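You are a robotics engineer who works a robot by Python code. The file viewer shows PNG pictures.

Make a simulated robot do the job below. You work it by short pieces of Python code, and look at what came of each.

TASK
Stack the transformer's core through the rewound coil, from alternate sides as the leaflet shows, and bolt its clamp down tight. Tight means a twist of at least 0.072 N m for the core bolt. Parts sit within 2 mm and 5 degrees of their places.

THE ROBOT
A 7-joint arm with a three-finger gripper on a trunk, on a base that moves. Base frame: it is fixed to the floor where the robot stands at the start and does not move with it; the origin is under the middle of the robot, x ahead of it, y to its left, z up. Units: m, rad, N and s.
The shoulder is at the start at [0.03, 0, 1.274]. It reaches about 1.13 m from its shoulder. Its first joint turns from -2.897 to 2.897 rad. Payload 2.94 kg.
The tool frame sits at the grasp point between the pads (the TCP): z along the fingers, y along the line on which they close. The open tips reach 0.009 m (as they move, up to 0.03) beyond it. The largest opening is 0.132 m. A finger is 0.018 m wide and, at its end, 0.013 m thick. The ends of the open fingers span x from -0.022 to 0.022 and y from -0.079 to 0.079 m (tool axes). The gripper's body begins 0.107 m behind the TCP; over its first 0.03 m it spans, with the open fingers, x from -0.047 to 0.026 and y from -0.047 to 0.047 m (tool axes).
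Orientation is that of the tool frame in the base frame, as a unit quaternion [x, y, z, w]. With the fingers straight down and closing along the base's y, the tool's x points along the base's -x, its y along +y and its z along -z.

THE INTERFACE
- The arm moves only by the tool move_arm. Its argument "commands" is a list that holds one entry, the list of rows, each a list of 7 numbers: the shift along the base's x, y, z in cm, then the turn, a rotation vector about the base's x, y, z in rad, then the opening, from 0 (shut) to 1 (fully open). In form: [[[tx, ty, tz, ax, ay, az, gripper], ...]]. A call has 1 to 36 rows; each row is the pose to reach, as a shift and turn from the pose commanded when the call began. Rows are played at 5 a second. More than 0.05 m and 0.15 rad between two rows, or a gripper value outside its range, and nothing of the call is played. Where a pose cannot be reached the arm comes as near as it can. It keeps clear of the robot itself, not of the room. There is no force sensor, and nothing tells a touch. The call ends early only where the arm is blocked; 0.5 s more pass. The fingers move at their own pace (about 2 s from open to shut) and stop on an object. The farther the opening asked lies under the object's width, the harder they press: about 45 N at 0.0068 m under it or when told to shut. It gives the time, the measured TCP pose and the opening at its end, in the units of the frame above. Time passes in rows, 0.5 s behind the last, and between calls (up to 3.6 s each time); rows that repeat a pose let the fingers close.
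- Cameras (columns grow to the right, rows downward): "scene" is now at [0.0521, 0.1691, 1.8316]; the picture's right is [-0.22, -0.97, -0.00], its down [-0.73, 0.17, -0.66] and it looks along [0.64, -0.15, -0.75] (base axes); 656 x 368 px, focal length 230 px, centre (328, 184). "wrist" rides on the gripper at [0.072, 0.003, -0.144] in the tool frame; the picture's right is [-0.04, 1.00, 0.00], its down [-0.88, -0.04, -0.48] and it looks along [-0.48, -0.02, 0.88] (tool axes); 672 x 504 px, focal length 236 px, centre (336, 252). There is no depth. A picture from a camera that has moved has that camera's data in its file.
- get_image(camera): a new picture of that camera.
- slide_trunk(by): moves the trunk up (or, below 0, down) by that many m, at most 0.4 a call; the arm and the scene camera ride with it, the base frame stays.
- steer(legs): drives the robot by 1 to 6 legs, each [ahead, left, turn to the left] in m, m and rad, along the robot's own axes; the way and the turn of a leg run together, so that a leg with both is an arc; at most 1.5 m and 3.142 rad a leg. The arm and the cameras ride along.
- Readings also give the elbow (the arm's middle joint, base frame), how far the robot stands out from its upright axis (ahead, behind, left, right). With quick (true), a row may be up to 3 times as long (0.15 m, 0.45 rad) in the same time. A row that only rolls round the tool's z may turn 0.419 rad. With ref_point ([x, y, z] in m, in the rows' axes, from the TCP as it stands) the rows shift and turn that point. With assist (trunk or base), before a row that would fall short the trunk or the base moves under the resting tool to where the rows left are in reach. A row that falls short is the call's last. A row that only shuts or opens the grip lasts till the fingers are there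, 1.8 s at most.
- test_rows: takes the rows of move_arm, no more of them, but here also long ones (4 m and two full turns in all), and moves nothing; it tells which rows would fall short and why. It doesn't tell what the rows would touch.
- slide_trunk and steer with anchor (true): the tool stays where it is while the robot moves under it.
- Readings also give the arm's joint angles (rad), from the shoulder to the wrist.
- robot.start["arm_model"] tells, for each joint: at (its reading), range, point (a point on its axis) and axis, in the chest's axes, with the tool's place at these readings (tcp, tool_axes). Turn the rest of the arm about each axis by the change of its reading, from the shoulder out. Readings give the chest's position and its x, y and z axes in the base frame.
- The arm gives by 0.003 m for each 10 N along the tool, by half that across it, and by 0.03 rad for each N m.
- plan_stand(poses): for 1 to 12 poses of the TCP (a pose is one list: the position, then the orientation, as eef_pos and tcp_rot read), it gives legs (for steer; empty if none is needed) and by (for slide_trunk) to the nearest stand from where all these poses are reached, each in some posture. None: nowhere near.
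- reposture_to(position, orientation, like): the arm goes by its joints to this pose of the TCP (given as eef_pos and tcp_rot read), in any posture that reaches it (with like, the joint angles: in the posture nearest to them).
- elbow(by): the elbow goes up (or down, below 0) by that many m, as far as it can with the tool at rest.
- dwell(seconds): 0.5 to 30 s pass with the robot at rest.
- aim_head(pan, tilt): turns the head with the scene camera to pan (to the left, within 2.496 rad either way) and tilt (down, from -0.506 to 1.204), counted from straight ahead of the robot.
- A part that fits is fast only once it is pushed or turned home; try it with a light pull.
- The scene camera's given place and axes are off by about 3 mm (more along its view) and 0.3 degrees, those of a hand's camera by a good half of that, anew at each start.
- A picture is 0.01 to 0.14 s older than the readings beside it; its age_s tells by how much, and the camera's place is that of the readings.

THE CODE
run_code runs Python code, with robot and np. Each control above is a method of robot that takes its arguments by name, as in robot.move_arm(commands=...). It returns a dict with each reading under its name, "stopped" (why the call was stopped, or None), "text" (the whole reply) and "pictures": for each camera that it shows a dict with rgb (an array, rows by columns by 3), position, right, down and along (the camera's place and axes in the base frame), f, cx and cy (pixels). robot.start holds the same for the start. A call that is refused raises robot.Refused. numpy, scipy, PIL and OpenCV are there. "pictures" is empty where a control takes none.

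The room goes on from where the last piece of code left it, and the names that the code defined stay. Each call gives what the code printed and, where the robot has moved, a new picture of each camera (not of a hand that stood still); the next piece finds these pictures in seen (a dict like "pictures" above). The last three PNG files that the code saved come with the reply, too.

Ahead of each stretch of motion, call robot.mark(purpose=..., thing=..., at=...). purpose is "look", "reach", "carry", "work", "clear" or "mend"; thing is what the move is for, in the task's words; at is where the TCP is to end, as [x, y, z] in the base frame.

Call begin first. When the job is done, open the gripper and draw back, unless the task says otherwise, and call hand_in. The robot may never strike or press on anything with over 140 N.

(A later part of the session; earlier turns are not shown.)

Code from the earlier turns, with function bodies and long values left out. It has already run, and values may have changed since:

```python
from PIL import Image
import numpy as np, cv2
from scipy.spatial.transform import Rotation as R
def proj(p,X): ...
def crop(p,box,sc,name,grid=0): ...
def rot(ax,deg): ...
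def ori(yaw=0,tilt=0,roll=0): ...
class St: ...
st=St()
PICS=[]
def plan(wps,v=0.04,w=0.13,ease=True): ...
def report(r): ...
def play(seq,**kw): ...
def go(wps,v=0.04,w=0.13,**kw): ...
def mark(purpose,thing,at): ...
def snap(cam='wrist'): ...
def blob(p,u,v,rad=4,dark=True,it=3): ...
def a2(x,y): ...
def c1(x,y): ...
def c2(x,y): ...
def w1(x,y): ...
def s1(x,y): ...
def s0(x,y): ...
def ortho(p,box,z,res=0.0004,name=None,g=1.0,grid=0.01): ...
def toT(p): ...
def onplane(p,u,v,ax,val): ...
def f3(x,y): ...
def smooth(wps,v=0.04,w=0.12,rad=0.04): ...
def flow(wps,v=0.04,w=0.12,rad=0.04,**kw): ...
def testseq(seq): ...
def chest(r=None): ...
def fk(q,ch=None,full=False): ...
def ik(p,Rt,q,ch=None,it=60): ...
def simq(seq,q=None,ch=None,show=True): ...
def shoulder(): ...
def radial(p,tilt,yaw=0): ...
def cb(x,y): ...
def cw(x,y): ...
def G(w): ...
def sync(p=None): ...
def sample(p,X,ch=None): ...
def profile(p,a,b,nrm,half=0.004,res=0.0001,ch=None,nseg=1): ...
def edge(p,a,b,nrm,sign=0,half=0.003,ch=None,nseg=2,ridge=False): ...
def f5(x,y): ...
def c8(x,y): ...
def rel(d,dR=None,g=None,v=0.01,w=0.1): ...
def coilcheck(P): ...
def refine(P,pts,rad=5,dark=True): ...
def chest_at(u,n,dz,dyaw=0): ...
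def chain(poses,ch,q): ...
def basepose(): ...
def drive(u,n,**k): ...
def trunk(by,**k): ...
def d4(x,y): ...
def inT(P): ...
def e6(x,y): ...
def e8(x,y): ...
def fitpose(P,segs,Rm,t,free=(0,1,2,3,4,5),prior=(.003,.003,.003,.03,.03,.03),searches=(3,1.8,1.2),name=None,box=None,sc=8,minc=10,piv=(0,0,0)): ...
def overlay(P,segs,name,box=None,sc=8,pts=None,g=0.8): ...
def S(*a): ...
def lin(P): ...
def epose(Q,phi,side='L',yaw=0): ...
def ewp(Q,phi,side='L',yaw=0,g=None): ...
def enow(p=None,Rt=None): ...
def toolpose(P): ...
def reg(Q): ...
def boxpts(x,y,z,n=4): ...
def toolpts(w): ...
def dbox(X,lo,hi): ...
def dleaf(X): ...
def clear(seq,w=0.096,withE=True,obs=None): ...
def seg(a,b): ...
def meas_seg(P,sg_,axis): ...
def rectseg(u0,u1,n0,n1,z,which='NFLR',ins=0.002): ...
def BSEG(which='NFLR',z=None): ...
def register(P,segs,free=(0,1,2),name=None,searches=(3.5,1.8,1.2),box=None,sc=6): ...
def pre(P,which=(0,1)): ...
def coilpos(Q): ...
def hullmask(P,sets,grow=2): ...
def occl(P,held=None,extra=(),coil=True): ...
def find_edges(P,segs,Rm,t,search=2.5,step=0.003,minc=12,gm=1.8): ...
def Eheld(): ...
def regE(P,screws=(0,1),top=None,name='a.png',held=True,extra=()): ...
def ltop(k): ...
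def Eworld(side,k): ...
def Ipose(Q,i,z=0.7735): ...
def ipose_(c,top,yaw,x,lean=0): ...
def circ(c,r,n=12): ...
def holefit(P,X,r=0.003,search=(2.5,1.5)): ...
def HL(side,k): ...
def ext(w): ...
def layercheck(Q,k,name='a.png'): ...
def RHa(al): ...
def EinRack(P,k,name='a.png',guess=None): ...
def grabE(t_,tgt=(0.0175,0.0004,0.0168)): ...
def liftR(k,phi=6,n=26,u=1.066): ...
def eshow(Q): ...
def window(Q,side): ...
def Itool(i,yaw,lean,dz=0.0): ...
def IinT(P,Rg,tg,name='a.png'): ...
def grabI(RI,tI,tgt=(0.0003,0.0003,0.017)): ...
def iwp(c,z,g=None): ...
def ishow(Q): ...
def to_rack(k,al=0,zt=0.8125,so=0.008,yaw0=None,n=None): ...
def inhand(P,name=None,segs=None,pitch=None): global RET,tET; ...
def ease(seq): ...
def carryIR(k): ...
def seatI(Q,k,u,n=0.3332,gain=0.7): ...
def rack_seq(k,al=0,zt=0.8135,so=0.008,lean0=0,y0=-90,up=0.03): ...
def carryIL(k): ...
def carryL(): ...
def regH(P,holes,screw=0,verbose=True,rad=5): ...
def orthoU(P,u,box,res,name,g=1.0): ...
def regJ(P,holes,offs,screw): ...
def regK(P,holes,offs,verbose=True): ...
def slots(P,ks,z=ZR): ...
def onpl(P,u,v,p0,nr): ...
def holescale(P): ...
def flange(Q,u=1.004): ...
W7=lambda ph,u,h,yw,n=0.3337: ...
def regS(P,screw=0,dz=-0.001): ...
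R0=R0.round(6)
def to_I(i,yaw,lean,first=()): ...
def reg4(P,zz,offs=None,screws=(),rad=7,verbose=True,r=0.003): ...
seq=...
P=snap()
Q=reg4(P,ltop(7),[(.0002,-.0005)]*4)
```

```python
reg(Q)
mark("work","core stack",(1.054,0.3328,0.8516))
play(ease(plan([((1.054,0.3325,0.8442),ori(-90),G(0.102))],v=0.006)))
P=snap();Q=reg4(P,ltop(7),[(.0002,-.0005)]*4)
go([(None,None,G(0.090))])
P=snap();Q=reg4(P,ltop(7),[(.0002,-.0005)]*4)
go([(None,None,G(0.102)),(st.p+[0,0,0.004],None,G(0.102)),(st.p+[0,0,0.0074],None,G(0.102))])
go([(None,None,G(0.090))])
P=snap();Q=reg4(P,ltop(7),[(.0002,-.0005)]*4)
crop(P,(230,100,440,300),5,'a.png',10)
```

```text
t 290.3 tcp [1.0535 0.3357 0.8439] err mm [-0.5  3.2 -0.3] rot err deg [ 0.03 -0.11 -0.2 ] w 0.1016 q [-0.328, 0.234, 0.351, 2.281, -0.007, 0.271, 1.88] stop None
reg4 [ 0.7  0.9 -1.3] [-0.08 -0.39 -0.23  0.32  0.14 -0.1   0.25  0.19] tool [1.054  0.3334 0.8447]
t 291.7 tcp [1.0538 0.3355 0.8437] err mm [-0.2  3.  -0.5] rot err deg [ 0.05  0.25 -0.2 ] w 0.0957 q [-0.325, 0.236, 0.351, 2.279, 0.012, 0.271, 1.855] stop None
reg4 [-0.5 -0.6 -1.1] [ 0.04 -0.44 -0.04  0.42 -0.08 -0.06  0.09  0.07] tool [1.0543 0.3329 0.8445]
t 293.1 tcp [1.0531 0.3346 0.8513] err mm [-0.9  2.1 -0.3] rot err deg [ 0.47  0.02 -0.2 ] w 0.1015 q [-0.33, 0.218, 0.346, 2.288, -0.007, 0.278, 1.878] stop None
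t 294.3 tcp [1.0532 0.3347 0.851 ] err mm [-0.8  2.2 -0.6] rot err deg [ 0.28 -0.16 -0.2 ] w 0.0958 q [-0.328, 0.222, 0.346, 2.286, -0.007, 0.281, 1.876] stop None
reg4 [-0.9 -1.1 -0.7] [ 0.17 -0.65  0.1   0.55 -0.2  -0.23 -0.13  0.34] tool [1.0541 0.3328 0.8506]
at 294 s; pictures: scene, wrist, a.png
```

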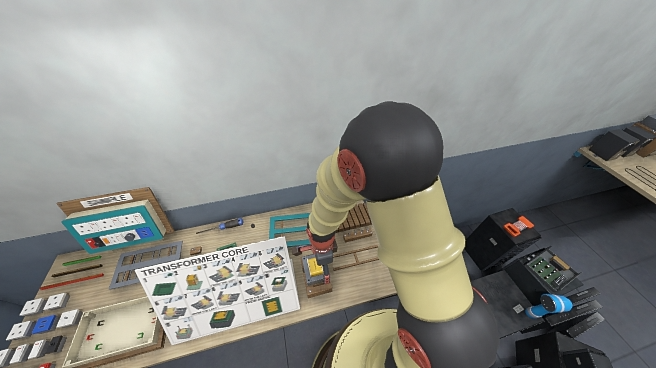

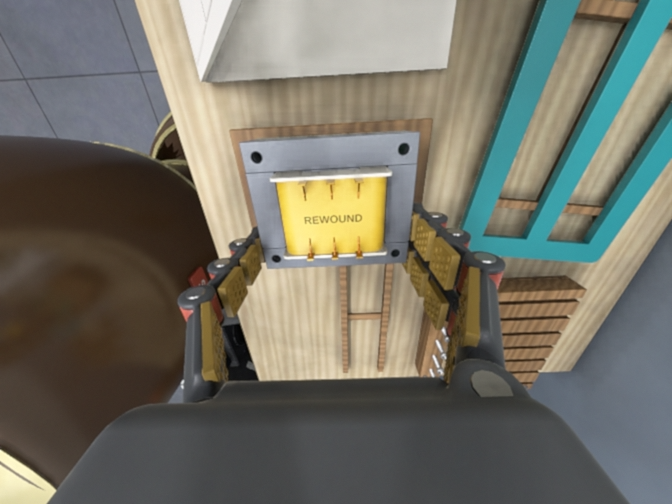

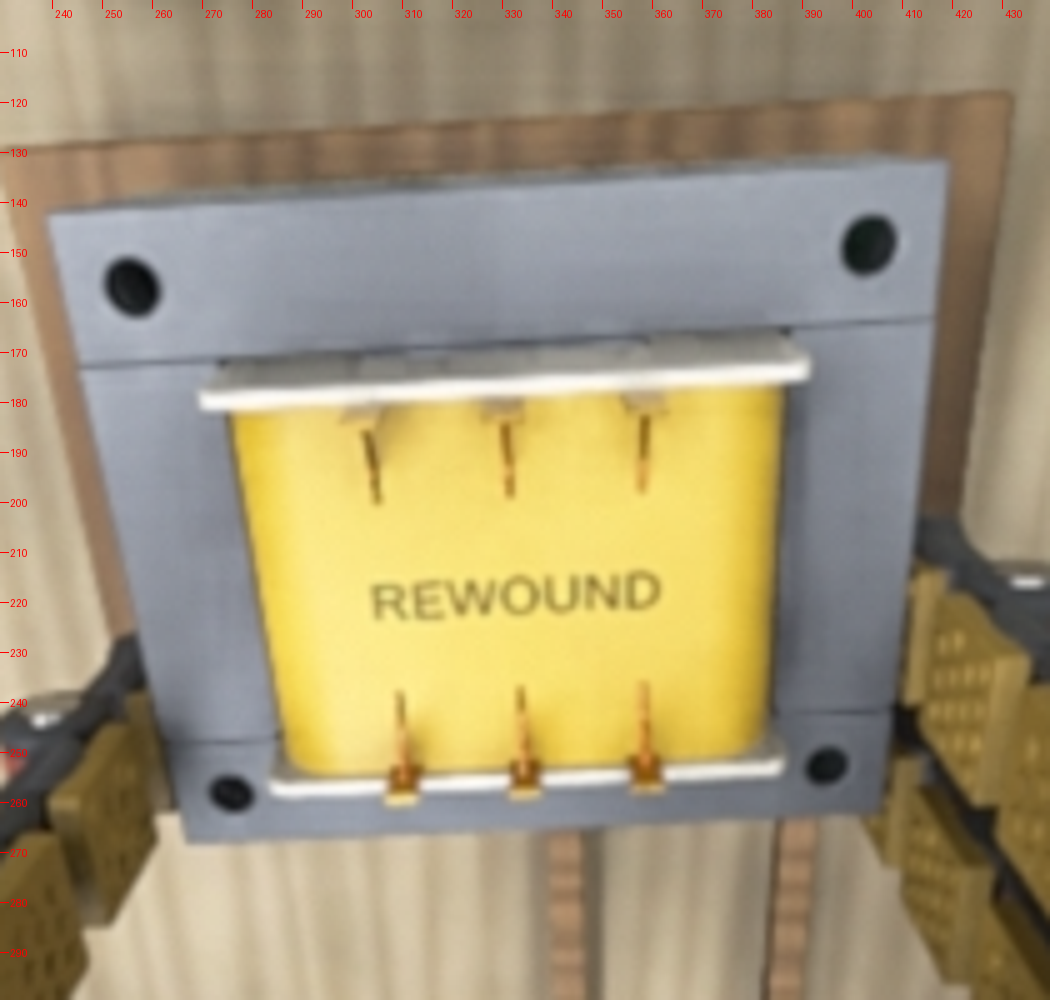

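```python
p0=st.p.copy()
mark("work","core stack",(0.999,0.3328,0.8516))
seq=plan([(None,None,G(0.104))])+ease(plan([((0.9992,0.3322,0.8445),ori(-90),G(0.104))],v=0.014))
clear(seq,0.104,False,{'stack':((.985,.285,.8),(1.067,.382,ltop(7)))})
assert testseq(seq)
play(seq)
P=snap();Q=regS(P,0);print(toolpose(Q)[0])
crop(P,(230,160,440,360),5,'a.png',10)
```

```text
{'single-coil': np.float64(21.5), 'single-stack': np.float64(4.5), 'pair-coil': np.float64(19.2), 'pair-stack': np.float64(2.2), 'cam-leaf': np.float64(8.6)}
every row is in reach
t 296.7 tcp [0.9969 0.3345 0.8425] err mm [-2.3  2.3 -2. ] rot err deg [ 0.21 -0.3  -0.2 ] w 0.1036 q [-0.468, 0.26, 0.349, 2.232, -0.014, 0.293, 2.023] stop None
[0.9988 0.3326 0.8427]
at 297 s; pictures: scene, wrist, a.png
```

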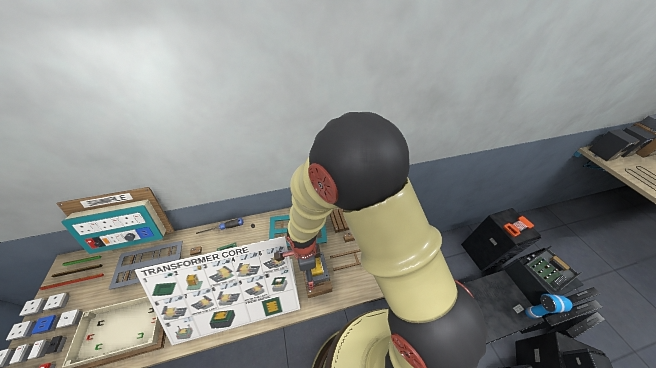

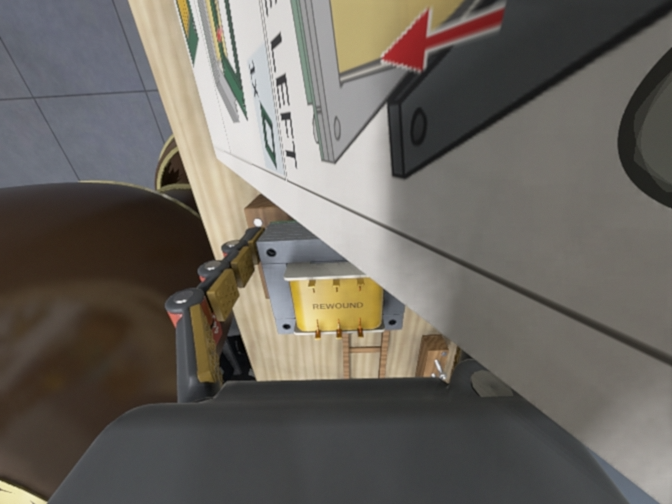

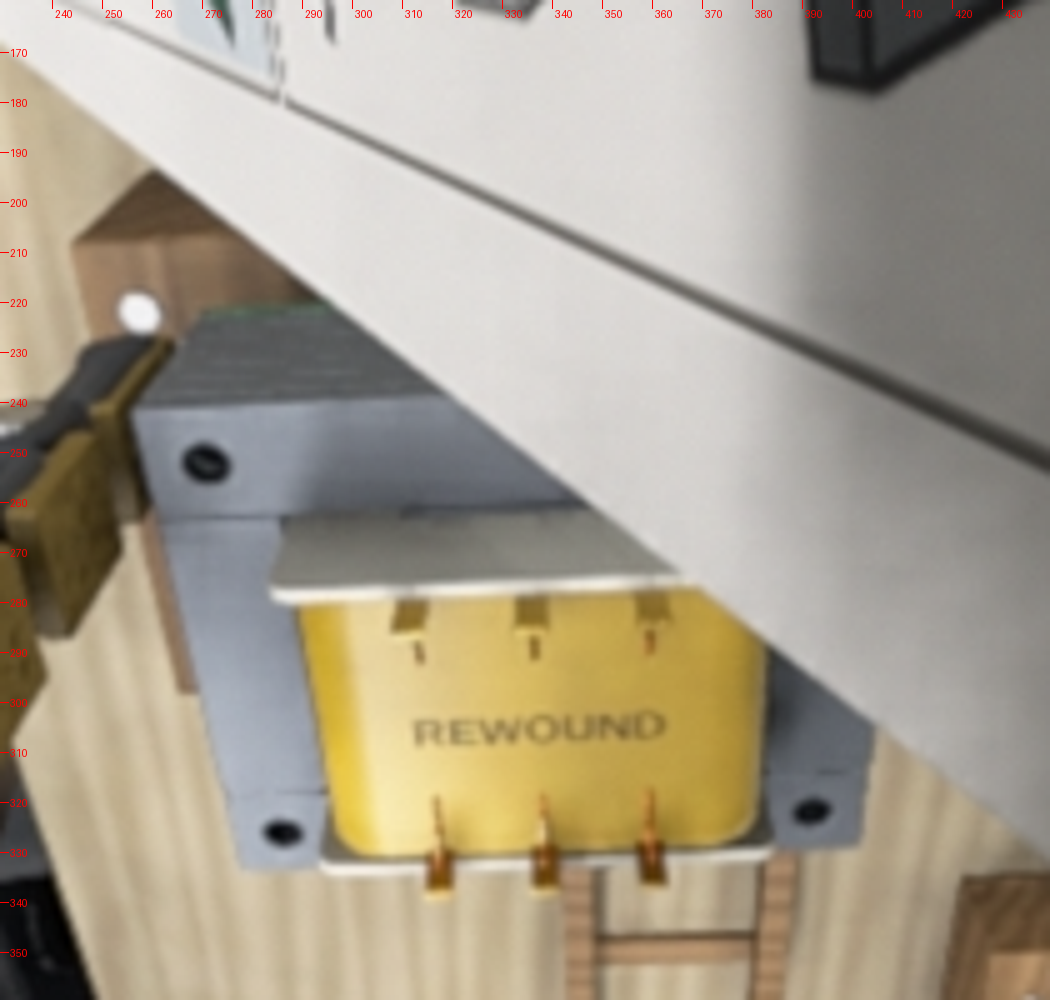

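```python
go([(st.p+[0,0,0.001],None,G(0.099))]);go([(None,None,G(0.090))])
P=snap();Q=regS(P,0);print(toolpose(Q)[0])
go([(None,None,G(0.102)),(st.p+[0,0,0.004],None,G(0.102)),(st.p+[0,0,0.0074],None,G(0.102))])
go([(None,None,G(0.090))])
P=snap();Q=regS(P,0);print(toolpose(Q)[0])
crop(P,(230,160,440,360),5,'a.png',10)
```

```text
t 297.5 tcp [0.9978 0.3341 0.8436] err mm [-1.4  1.9 -1.9] rot err deg [ 0.19  0.17 -0.09] w 0.099 q [-0.464, 0.257, 0.349, 2.236, 0.007, 0.291, 2.0] stop None
t 298.3 tcp [0.9977 0.3339 0.8443] err mm [-1.5  1.7 -1.2] rot err deg [ 0.22  0.06 -0.09] w 0.0957 q [-0.464, 0.257, 0.347, 2.234, 0.003, 0.295, 2.0] stop None
[0.9987 0.3325 0.8443]
t 299.7 tcp [0.9963 0.3337 0.8508] err mm [-2.9  1.5 -2.1] rot err deg [ 0.22  0.06 -0.09] w 0.1014 q [-0.464, 0.241, 0.34, 2.239, 0.002, 0.314, 2.004] stop None
t 300.9 tcp [0.997  0.3338 0.852 ] err mm [-2.2  1.6 -0.9] rot err deg [ 0.22  0.06 -0.56] w 0.0961 q [-0.464, 0.239, 0.339, 2.239, 0.0, 0.316, 2.014] stop None
[0.9986 0.3324 0.8524]
at 301 s; pictures: scene, wrist, a.png
```

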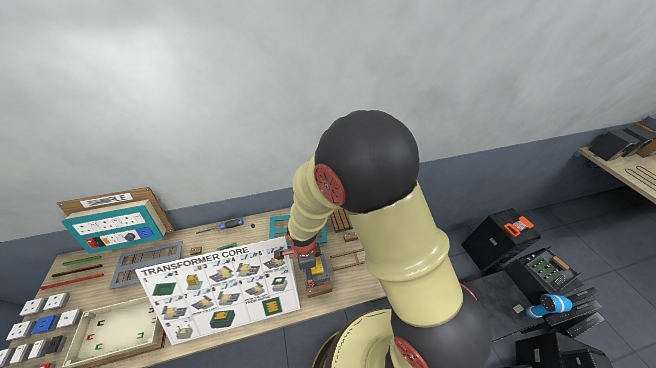

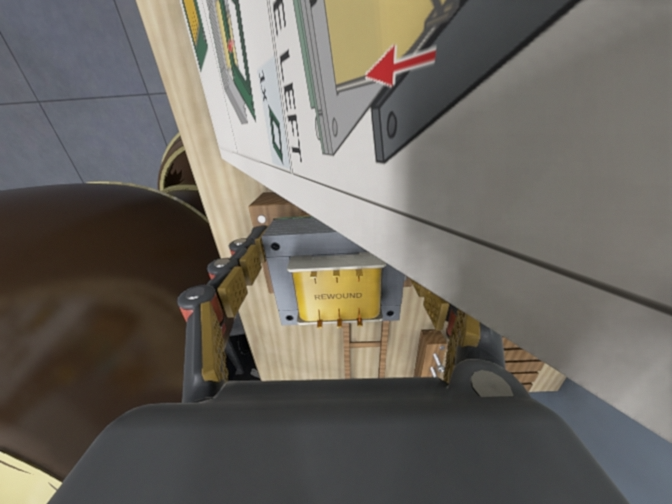

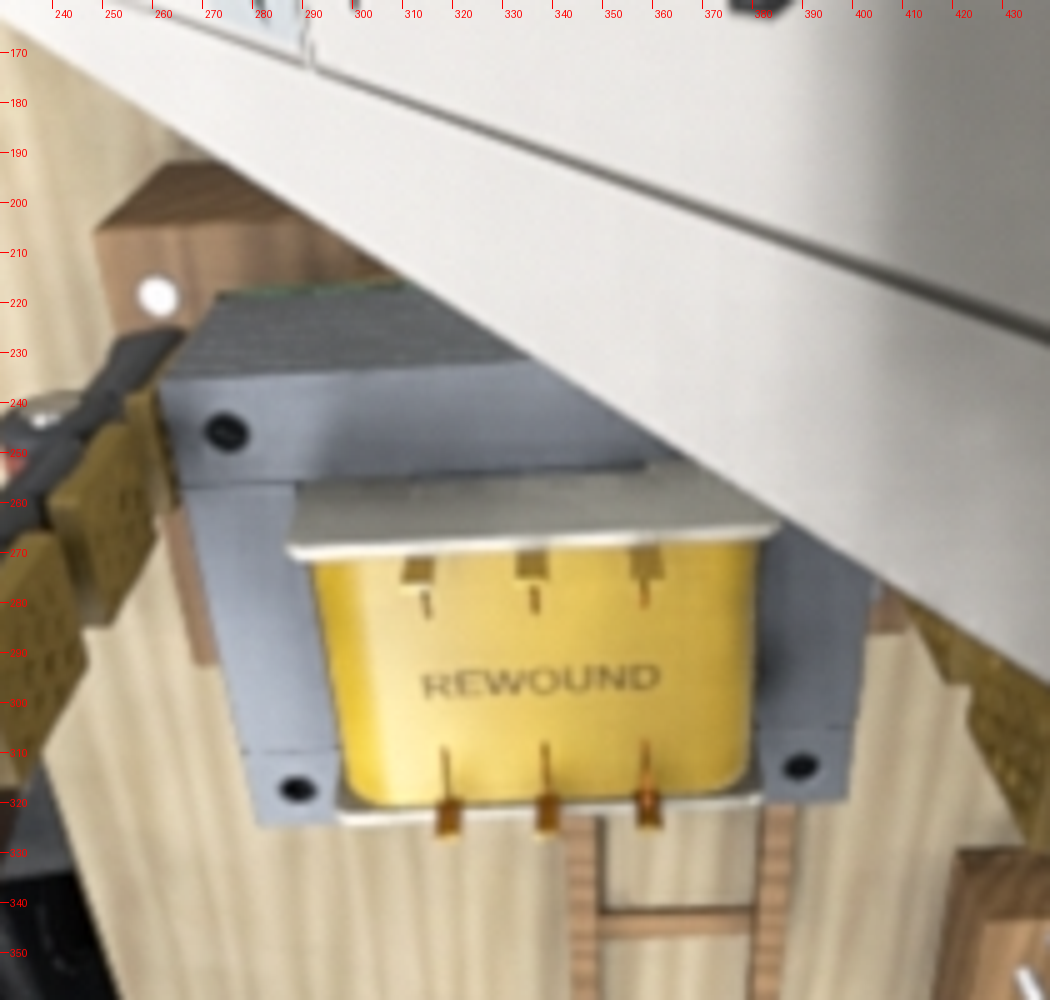

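```python
C0=np.array([0.694,0.511,0.765]);cand=[]
for i,p in enumerate(PICS):
    if p['rgb'].shape[1]!=672: continue
    d=(C0-p['position']);dep=d@p['along']
    if dep<0.05: continue
    uv=proj(p,C0)
    if 30<uv[0]<640 and 30<uv[1]<375:
        x,y=uv.astype(int);pa=p['rgb'][max(0,y-25):y+25,x-30:x+30].astype(int);gr=((pa[...,1]>pa[...,0]+20)&(pa[...,1]>pa[...,2]+8)).sum()
        if gr>250: cand.append(i);print(i,p['position'].round(3),uv.round(),round(dep,3),gr)
```

```text
2 [0.79  0.445 1.168] [397. 166.] 0.383 976
3 [0.817 0.437 1.029] [426. 219.] 0.278 357
4 [0.817 0.437 1.029] [426. 219.] 0.278 361
6 [0.78  0.499 1.008] [421. 160.] 0.228 532
7 [0.779 0.5   0.965] [437. 168.] 0.19 378
8 [0.779 0.499 1.041] [410. 157.] 0.258 624
15 [1.013 0.3   1.262] [559.  35.] 0.379 816
21 [1.047 0.335 1.092] [430. 140.] 0.436 608
22 [1.027 0.335 1.039] [454.  81.] 0.35 1028
42 [1.082 0.33  1.042] [249. 341.] 0.451 626
43 [1.081 0.332 0.998] [242. 363.] 0.414 548
44 [1.084 0.332 0.99 ] [240. 369.] 0.408 465
45 [1.112 0.288 1.076] [525. 249.] 0.442 515
48 [1.057 0.332 1.093] [431. 144.] 0.445 664
49 [1.031 0.341 1.046] [447.  91.] 0.363 1014
50 [1.026 0.338 1.045] [451.  82.] 0.353 1184
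67 [1.076 0.332 1.042] [249. 350.] 0.442 658
68 [1.078 0.33  1.008] [241. 367.] 0.413 500
69 [1.077 0.332 0.998] [239. 373.] 0.403 460
72 [1.05  0.335 1.093] [432. 137.] 0.435 731
73 [1.028 0.337 1.051] [448.  93.] 0.365 1018
88 [1.147 0.332 1.004] [253. 371.] 0.462 530
89 [1.146 0.331 1.   ] [254. 364.] 0.466 540
90 [1.147 0.332 1.   ] [254. 365.] 0.465 530
93 [1.078 0.332 1.043] [249. 349.] 0.444 657
94 [1.076 0.331 1.011] [243. 364.] 0.416 554
95 [1.078 0.332 1.007] [242. 368.] 0.412 500
96 [1.077 0.33  1.006] [241. 367.] 0.412 719
104 [1.053 0.334 1.092] [432. 137.] 0.436 672
105 [1.017 0.337 1.054] [451.  83.] 0.353 943
at 301 s; pictures: none, as the robot has not moved
```

```python
ims=[ortho(PICS[i],(0.63,0.44,0.77,0.58),0.7635,0.00025,None,0.7) for i in (2,8,105,104)]
W_=ims[0].size[0];m_=Image.new('RGB',(2*W_,2*W_))
for k,im in enumerate(ims): m_.paste(im,((k%2)*W_,(k//2)*W_))
m_.save('a.png')
crop(PICS[105],(405,45,500,120),10,'b.png',10)
q=np.array(st.r['joint angles']);print(fk(q,None,True)[2].round(3),st.r['elbow'])
```

```text
[[ 1.155 -0.016  0.942]
 [ 1.154 -0.016  1.12 ]
 [ 1.131  0.032  1.337]
 [ 1.064  0.175  1.501]
 [ 1.031  0.249  1.389]
 [ 0.994  0.33   1.123]
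 [ 0.994  0.33   1.053]] [0.9976, -0.4254, 1.5028]
at 301 s; pictures: a.png, b.png
```

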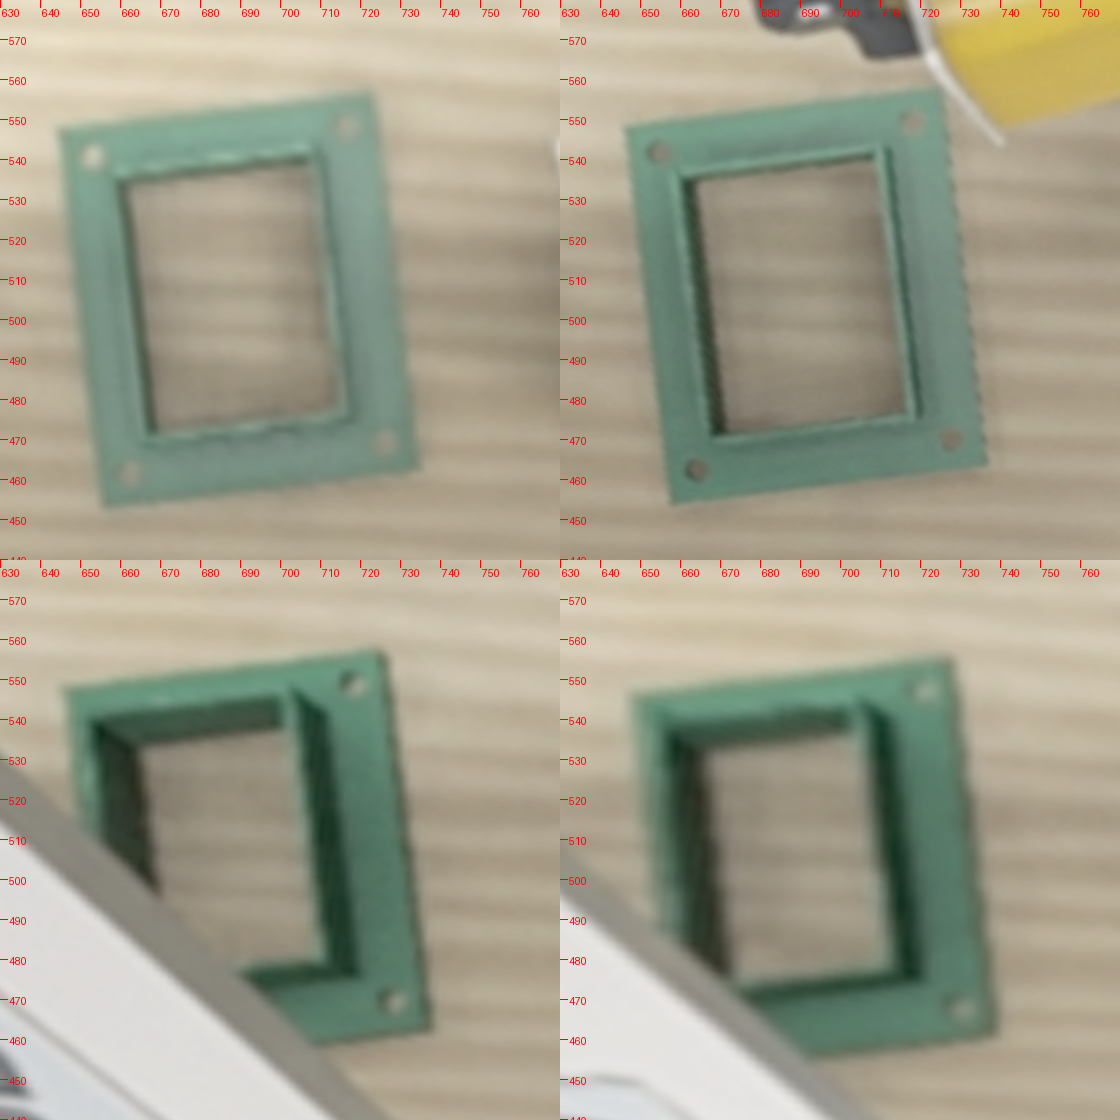

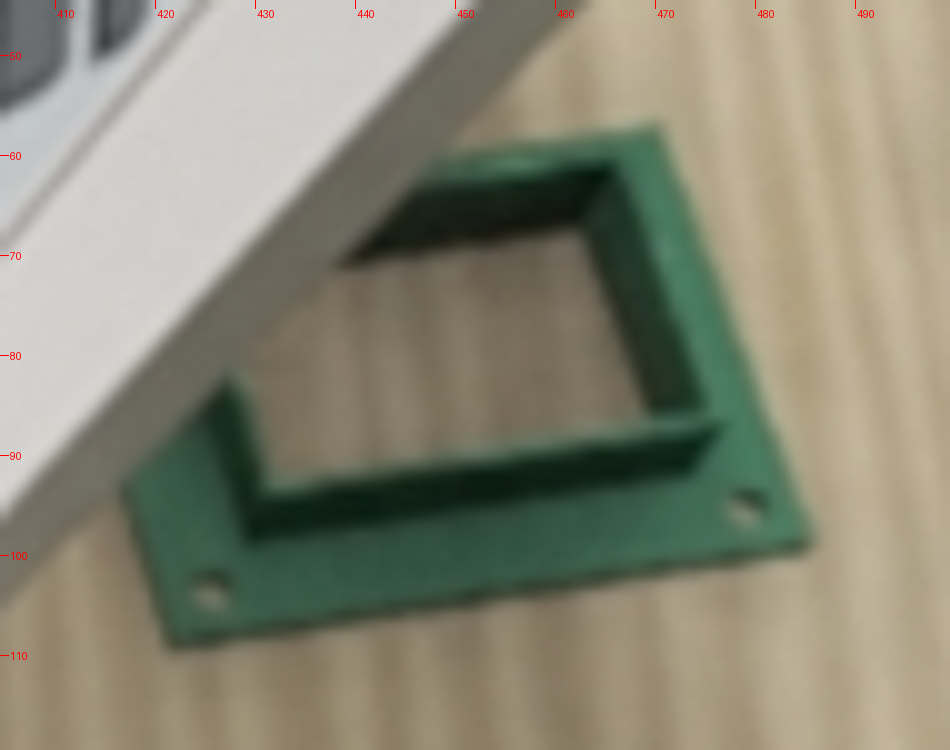

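```python
def armclear(seq,q=None,rad=(0.07,0.06,0.055)):
    qs=simq(seq,q,show=False);worst=1;wall=1
    for q in qs:
        pts=fk(q,None,True)[2]
        for a,b,r_ in ((pts[3],pts[4],0.07),(pts[4],pts[5],0.065),(pts[5],pts[6],0.06)):
            X=np.linspace(a,b,8);worst=min(worst,dleaf(X).min()-r_);wall=min(wall,(0.683-X[:,1]).min()-r_)
    print('arm-leaf %.0f arm-wall %.0f'%(worst*1000,wall*1000),'q end',qs[-1].round(2),'j6 min %.2f'%min(q[5] for q in qs));return qs
CC=np.array([0.691,0.506]);GUS={'gusset':((0.56,0.30,0.76),(0.90,0.405,0.96)),'plate':((0.519,0.23,0.76),(0.947,0.424,0.765))}
go([(None,None,G(0.106))]) if False else None
seq=plan([(None,None,G(0.106))])+ease(smooth([(st.p+[0.008,0,0.04],st.R,G(0.106)),((1.03,0.39,0.95),ori(-62),G(0.09)),((0.985,0.52,0.96),ori(-20),G(0.08)),((0.74,0.525,0.94),ori(5),G(0.07)),((0.691,0.508,0.87),ori(6.8),G(0.07)),((0.691,0.506,0.812),ori(6.8),G(0.07))],v=0.036,w=0.13,rad=0.03))
print(len(seq));clear(seq[1:],0.106,False,GUS);testseq(seq);qs=armclear(seq)
```

```text
25
{'single-coil': np.float64(11.3), 'pair-coil': np.float64(22.7), 'cam-gusset': np.float64(9.6)}
every row is in reach
arm-leaf 19 arm-wall 94 q end [-0.76  0.88  0.11  1.39  0.    0.76  0.6 ] j6 min 0.32
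at 301 s; pictures: scene, wrist
```

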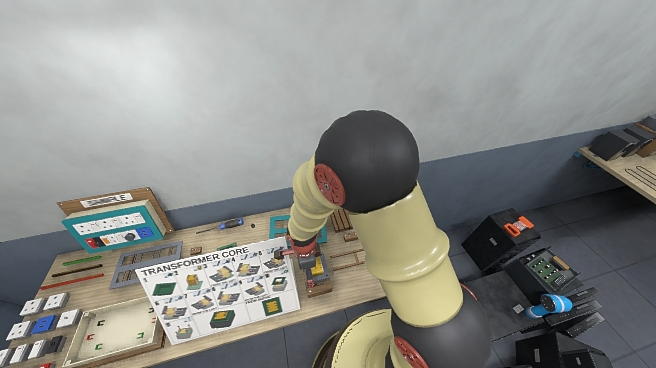

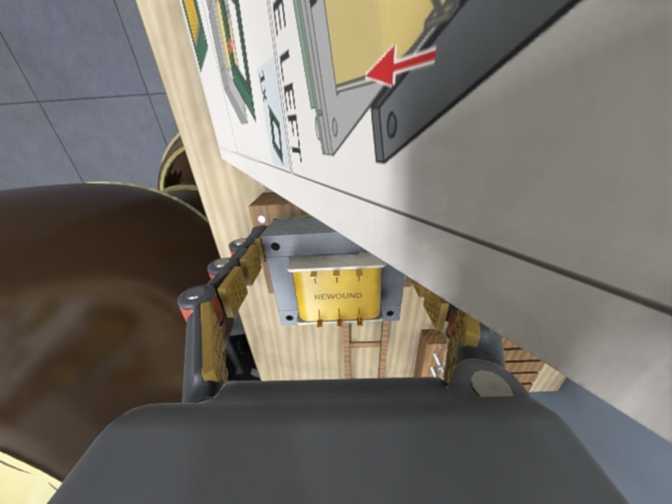

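```python
mark("clear","core stack",st.p+[0.008,0,0.04])
go([(None,None,G(0.106))])
mark("reach","clamp",(0.691,0.506,0.795))
seq=ease(smooth([(st.p+[0.008,0,0.045],st.R,G(0.106)),((1.03,0.39,0.955),ori(-62),G(0.106)),((0.985,0.52,0.96),ori(-20),G(0.085)),((0.74,0.525,0.94),ori(5),G(0.07)),((0.691,0.509,0.87),ori(6.8),G(0.07)),((0.691,0.507,0.815),ori(6.8),G(0.07))],v=0.036,w=0.13,rad=0.03))
clear(seq,0.106,False,GUS)
assert testseq(seq)
play(seq)
P=snap();PC0=P
ortho(P,(0.63,0.44,0.76,0.57),0.7628,0.00013,'a.png',0.8)
```

```text
t 301.9 tcp [0.9985 0.334  0.8527] err mm [-0.7  1.8 -0.2] rot err deg [ 0.25 -0.05 -0.56] w 0.1056 q [-0.464, 0.241, 0.34, 2.239, -0.002, 0.314, 2.016] stop None
{'single-coil': np.float64(14.6), 'pair-coil': np.float64(21.9), 'cam-gusset': np.float64(10.6)}
every row is in reach
t 307.2 tcp [0.6889 0.5086 0.8128] err mm [-2.1  1.6 -2.2] rot err deg [-0.41  0.2  -0.37] w 0.0696 q [-0.759, 0.845, 0.169, 1.349, 0.014, 0.773, 0.604] stop None
at 307 s; pictures: scene, wrist, a.png
```

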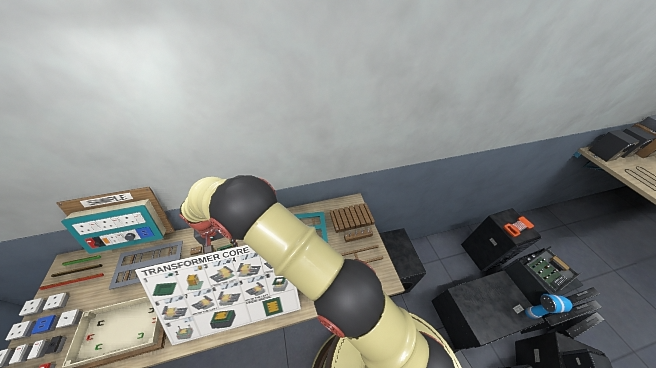

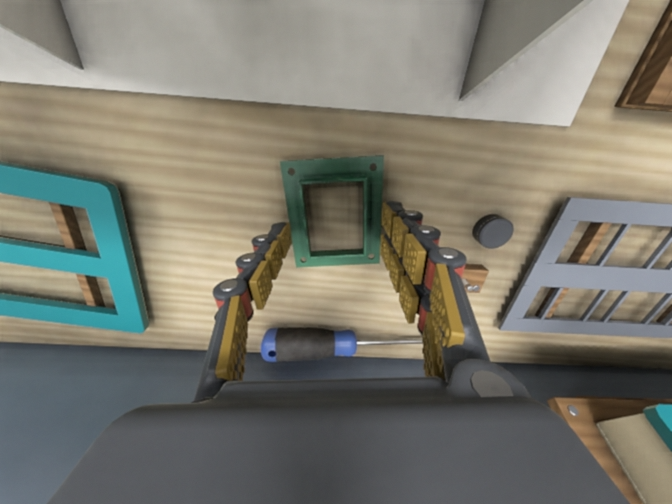

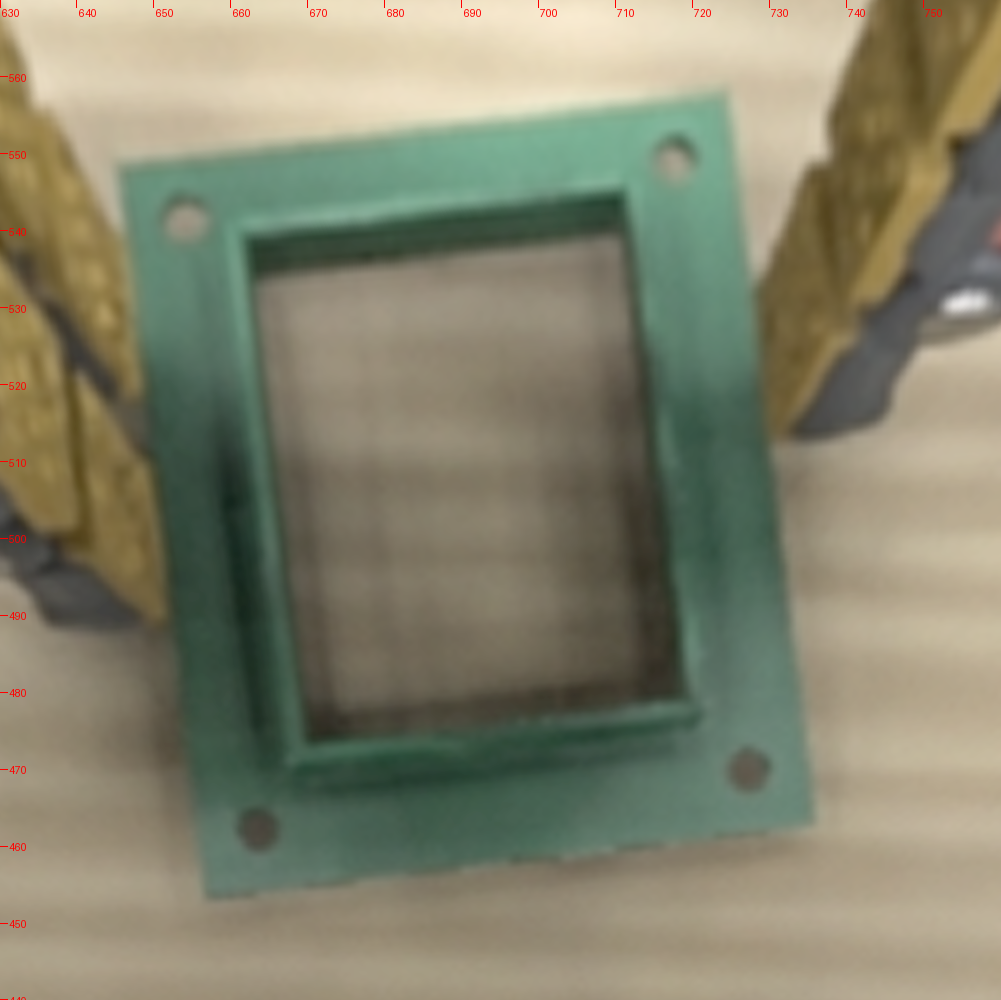

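```python
CH=[np.array([su*.032,sn*.04,0]) for su in (-1,1) for sn in (-1,1)]
CSEG=[S(-38,-48,0,38,-48,0),S(-38,48,0,38,48,0),S(-40,-46,0,-40,-25,0),S(40,-46,0,40,-25,0)]
def CinT(P,Rg,tg,name='a.png',free=(0,1,2,5)):
    T=inT(P);segs=sum([circ(c,.003) for c in CH],[])
    R1,t1=fitpose(T,segs+CSEG,Rg,tg,free=free,searches=(2.5,1.6,1.2),minc=4,name=name,sc=7)
    print('clamp in tool',(t1*1000).round(1),np.degrees(R.from_matrix(R0.T@R1).as_rotvec()).round(2));return R1,t1
pp,Rr=toolpose(P)
RC,tC=CinT(P,Rr.T@rot('z',7),Rr.T@(np.array([0.6907,0.5058,0.7628])-pp))
sync()
Rn=R.from_matrix(st.R@RC@R0).as_matrix() if False else None
Rw=st.R@RC;yw=np.degrees(np.arctan2(Rw[1,0],Rw[0,0]));cw=st.p+st.R@tC;print(cw,yw)
pn=cw-ori(yw)@np.array([0,0.0004,0.0308])
play(ease(plan([(pn,ori(yw),G(0.064))],v=0.008)))
P=snap();RC,tC=CinT(P,R0.T,np.array([0,0.0004,0.0308]))
```

```text
fit n 148 rms 0.35 med 0.21 d mm [-0.1  -0.33  0.95] deg [ 0.    0.   -0.15]
clamp in tool [ 3.  -0.4 50.2] [ 0.42 -0.42  0.48]
[0.6894 0.5053 0.7626] 6.911282470491118
t 308.3 tcp [0.691  0.5072 0.7948] err mm [1.1 1.9 1.4] rot err deg [-0.16  0.2   0.09] w 0.064 q [-0.763, 0.86, 0.183, 1.349, 0.003, 0.744, 0.606] stop None
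fit n 157 rms 0.29 med 0.20 d mm [-0.92 -0.2  -0.33] deg [0.   0.   0.01]
clamp in tool [ 0.2  1.3 31.1] [0.   0.   0.01]
at 308 s; pictures: scene, wrist, a.png
```

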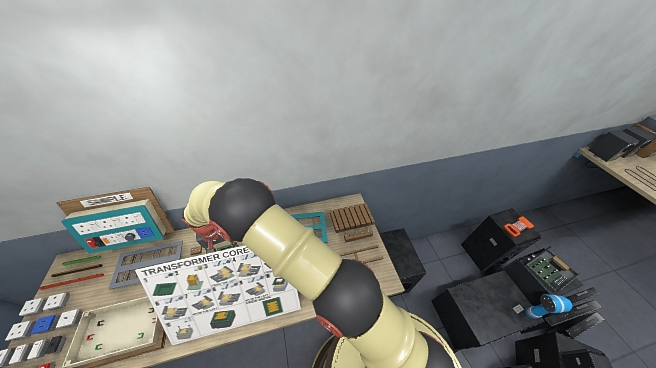

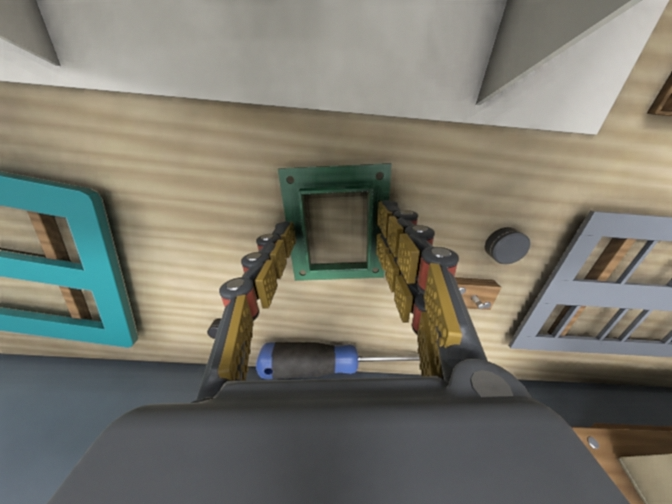

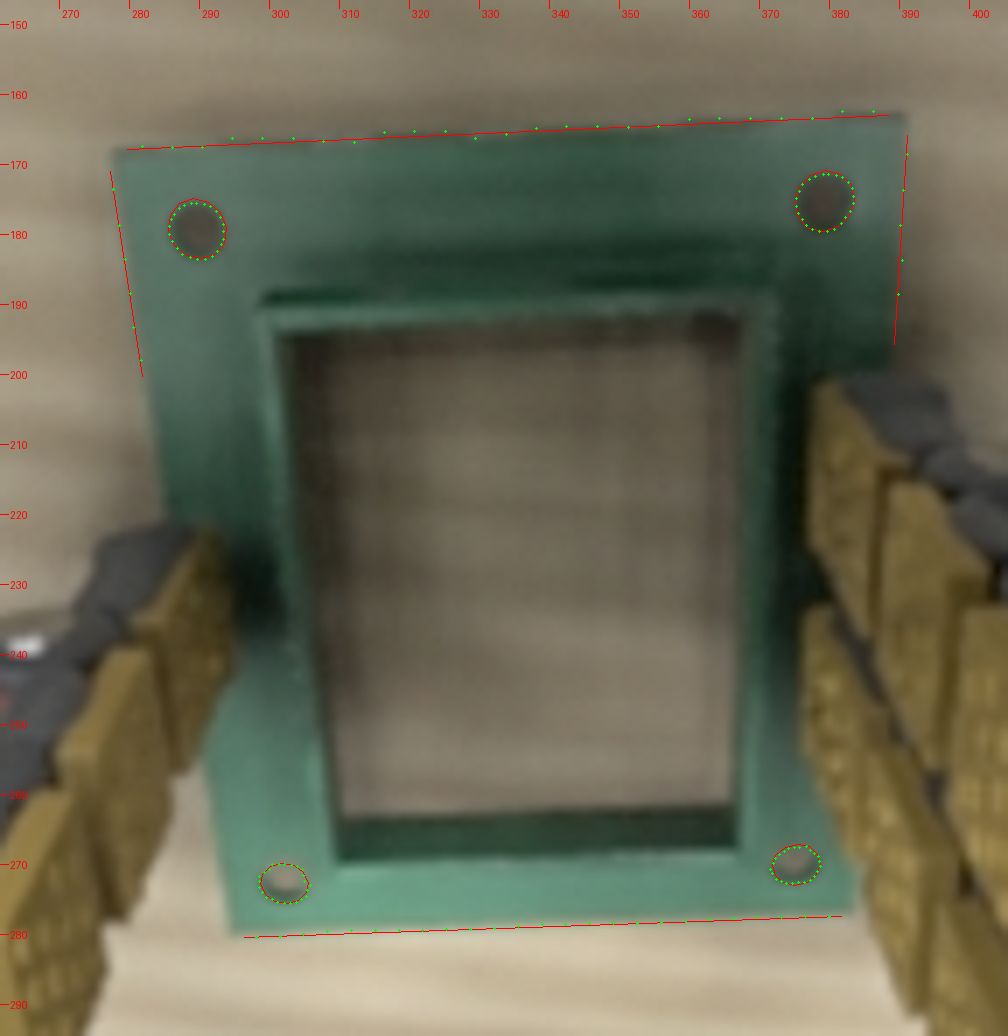

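```python
PC1=P
go([(st.p+st.R@np.array([0,0.0007,0.0003]),None,G(0.058))]);go([(None,None,G(0.048))])
P=snap();PC2=P;RC,tC=CinT(P,RC,np.array([0,0.0004,0.0308]))
crop(PC0,(250,310,440,375),6,'b.png',10)
```

```text
t 309.3 tcp [0.6908 0.507  0.7939] err mm [1.6 1.7 0.8] rot err deg [ 0.16 -0.2   0.09] w 0.0584 q [-0.764, 0.862, 0.183, 1.349, -0.007, 0.742, 0.616] stop None
t 310.4 tcp [0.6906 0.5072 0.794 ] err mm [1.4 2.  0.9] rot err deg [ 0.   -0.    0.09] w 0.0515 q [-0.763, 0.862, 0.183, 1.347, 0.0, 0.74, 0.609] stop None
fit n 146 rms 0.29 med 0.20 d mm [-0.   -0.72 -0.22] deg [ 0.    0.   -0.16]
clamp in tool [ 0.7  0.4 31. ] [ 0.    0.   -0.15]
at 310 s; pictures: scene, wrist, a.png, b.png
```

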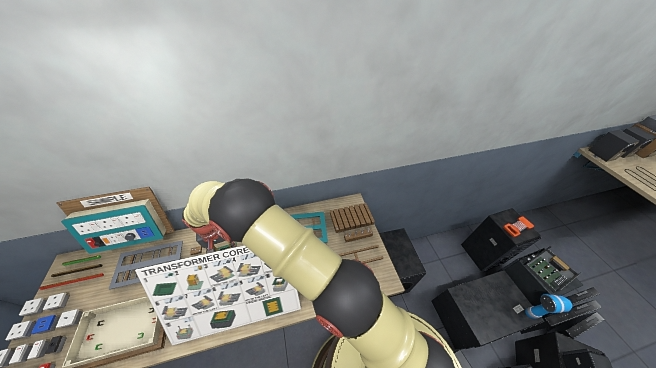

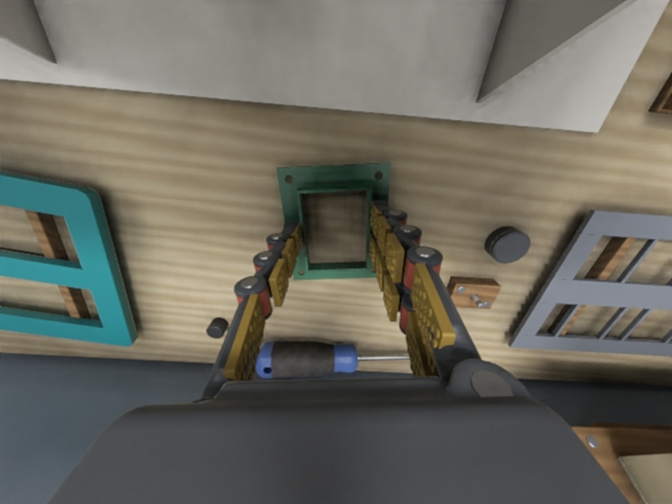

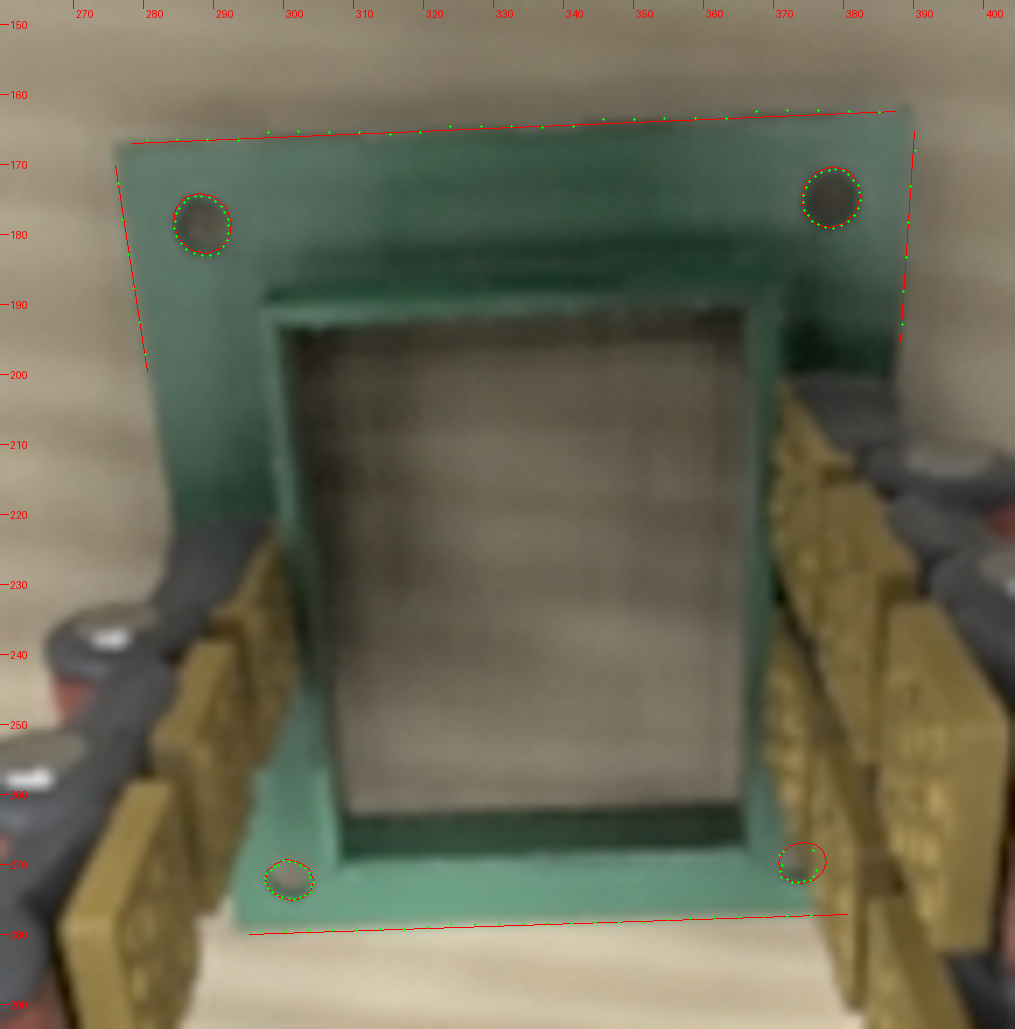

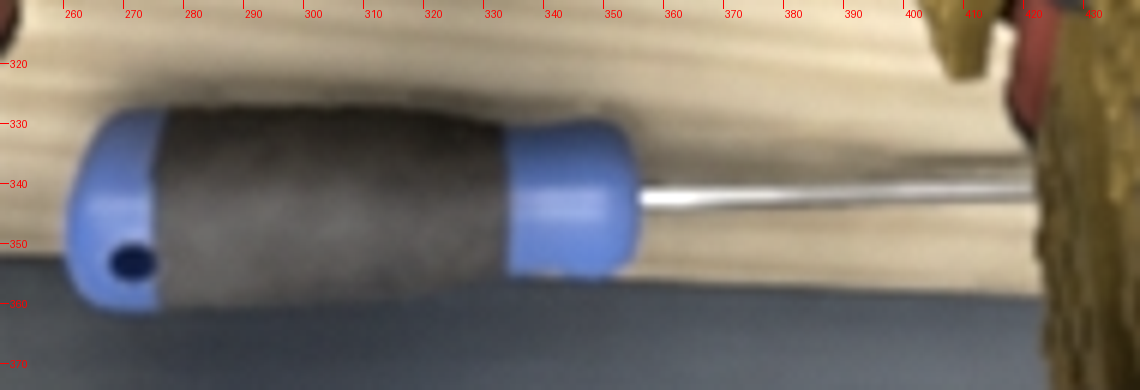

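```python
def cwp(c,yaw=0,g=None):
    Rt=rot('z',yaw)@RC.T;return (np.array(c,float)-Rt@tC,Rt,st.g if g is None else g)
sync()
mark("carry","clamp",cwp((1.026,0.3332,0.857))[0])
seq=plan([(st.p+[0,0,0.012],None,None)],v=0.012);keep=st.p;st.p=seq[-1][0]
seq+=ease(smooth([(keep+[0.002,0.008,0.10],st.R,st.g),((0.78,0.525,0.935),ori(4),st.g),((1.005,0.51,0.945),ori(0),st.g),cwp((1.0262,0.36,0.912)),cwp((1.026,0.3335,0.903)),cwp((1.026,0.3332,0.887))],v=0.034,w=0.13,rad=0.02));st.p=keep
clear(seq,0.052,False,GUS);armclear(seq)
X=np.array([[su*.04,sn*.048,-.002] for su in (-1,1) for sn in (-1,0,1)])@RC.T+tC
print(min(dleaf(X@Rt.T+p).min() for p,Rt,g in seq),[round(dbox(X@Rt.T+p,(0.98,.28,.8),(1.07,.385,.879)).min(),3) for p,Rt,g in seq[-8:]])
assert testseq(seq)
play(seq)
P=snap();RC,tC=CinT(P,RC,tC,'b.png')
crop(P,(250,130,420,300),6,'a.png',10)
```

```text
{'single-coil': np.float64(9.8), 'pair-coil': np.float64(10.1), 'cam-gusset': np.float64(10.8)}
arm-leaf 59 arm-wall 94 q end [-0.38  0.06  0.34  2.25  0.01  0.48  0.33] j6 min 0.48
0.038238504964119235 [np.float64(0.06), np.float64(0.036), np.float64(0.032), np.float64(0.031), np.float64(0.027), np.float64(0.014), np.float64(0.008), np.float64(0.006)]
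every row is in reach
t 315.1 tcp [1.0256 0.3322 0.9188] err mm [-0.8 -1.7  0.8] rot err deg [0.06 0.1  0.07] w 0.0515 q [-0.398, 0.031, 0.4, 2.222, 0.005, 0.483, 0.356] stop None
fit n 143 rms 0.41 med 0.22 d mm [-0.03 -0.04  0.17] deg [0.   0.   0.02]
clamp in tool [ 0.8  0.4 30.8] [ 0.    0.   -0.13]
at 315 s; pictures: scene, wrist, b.png, a.png
```

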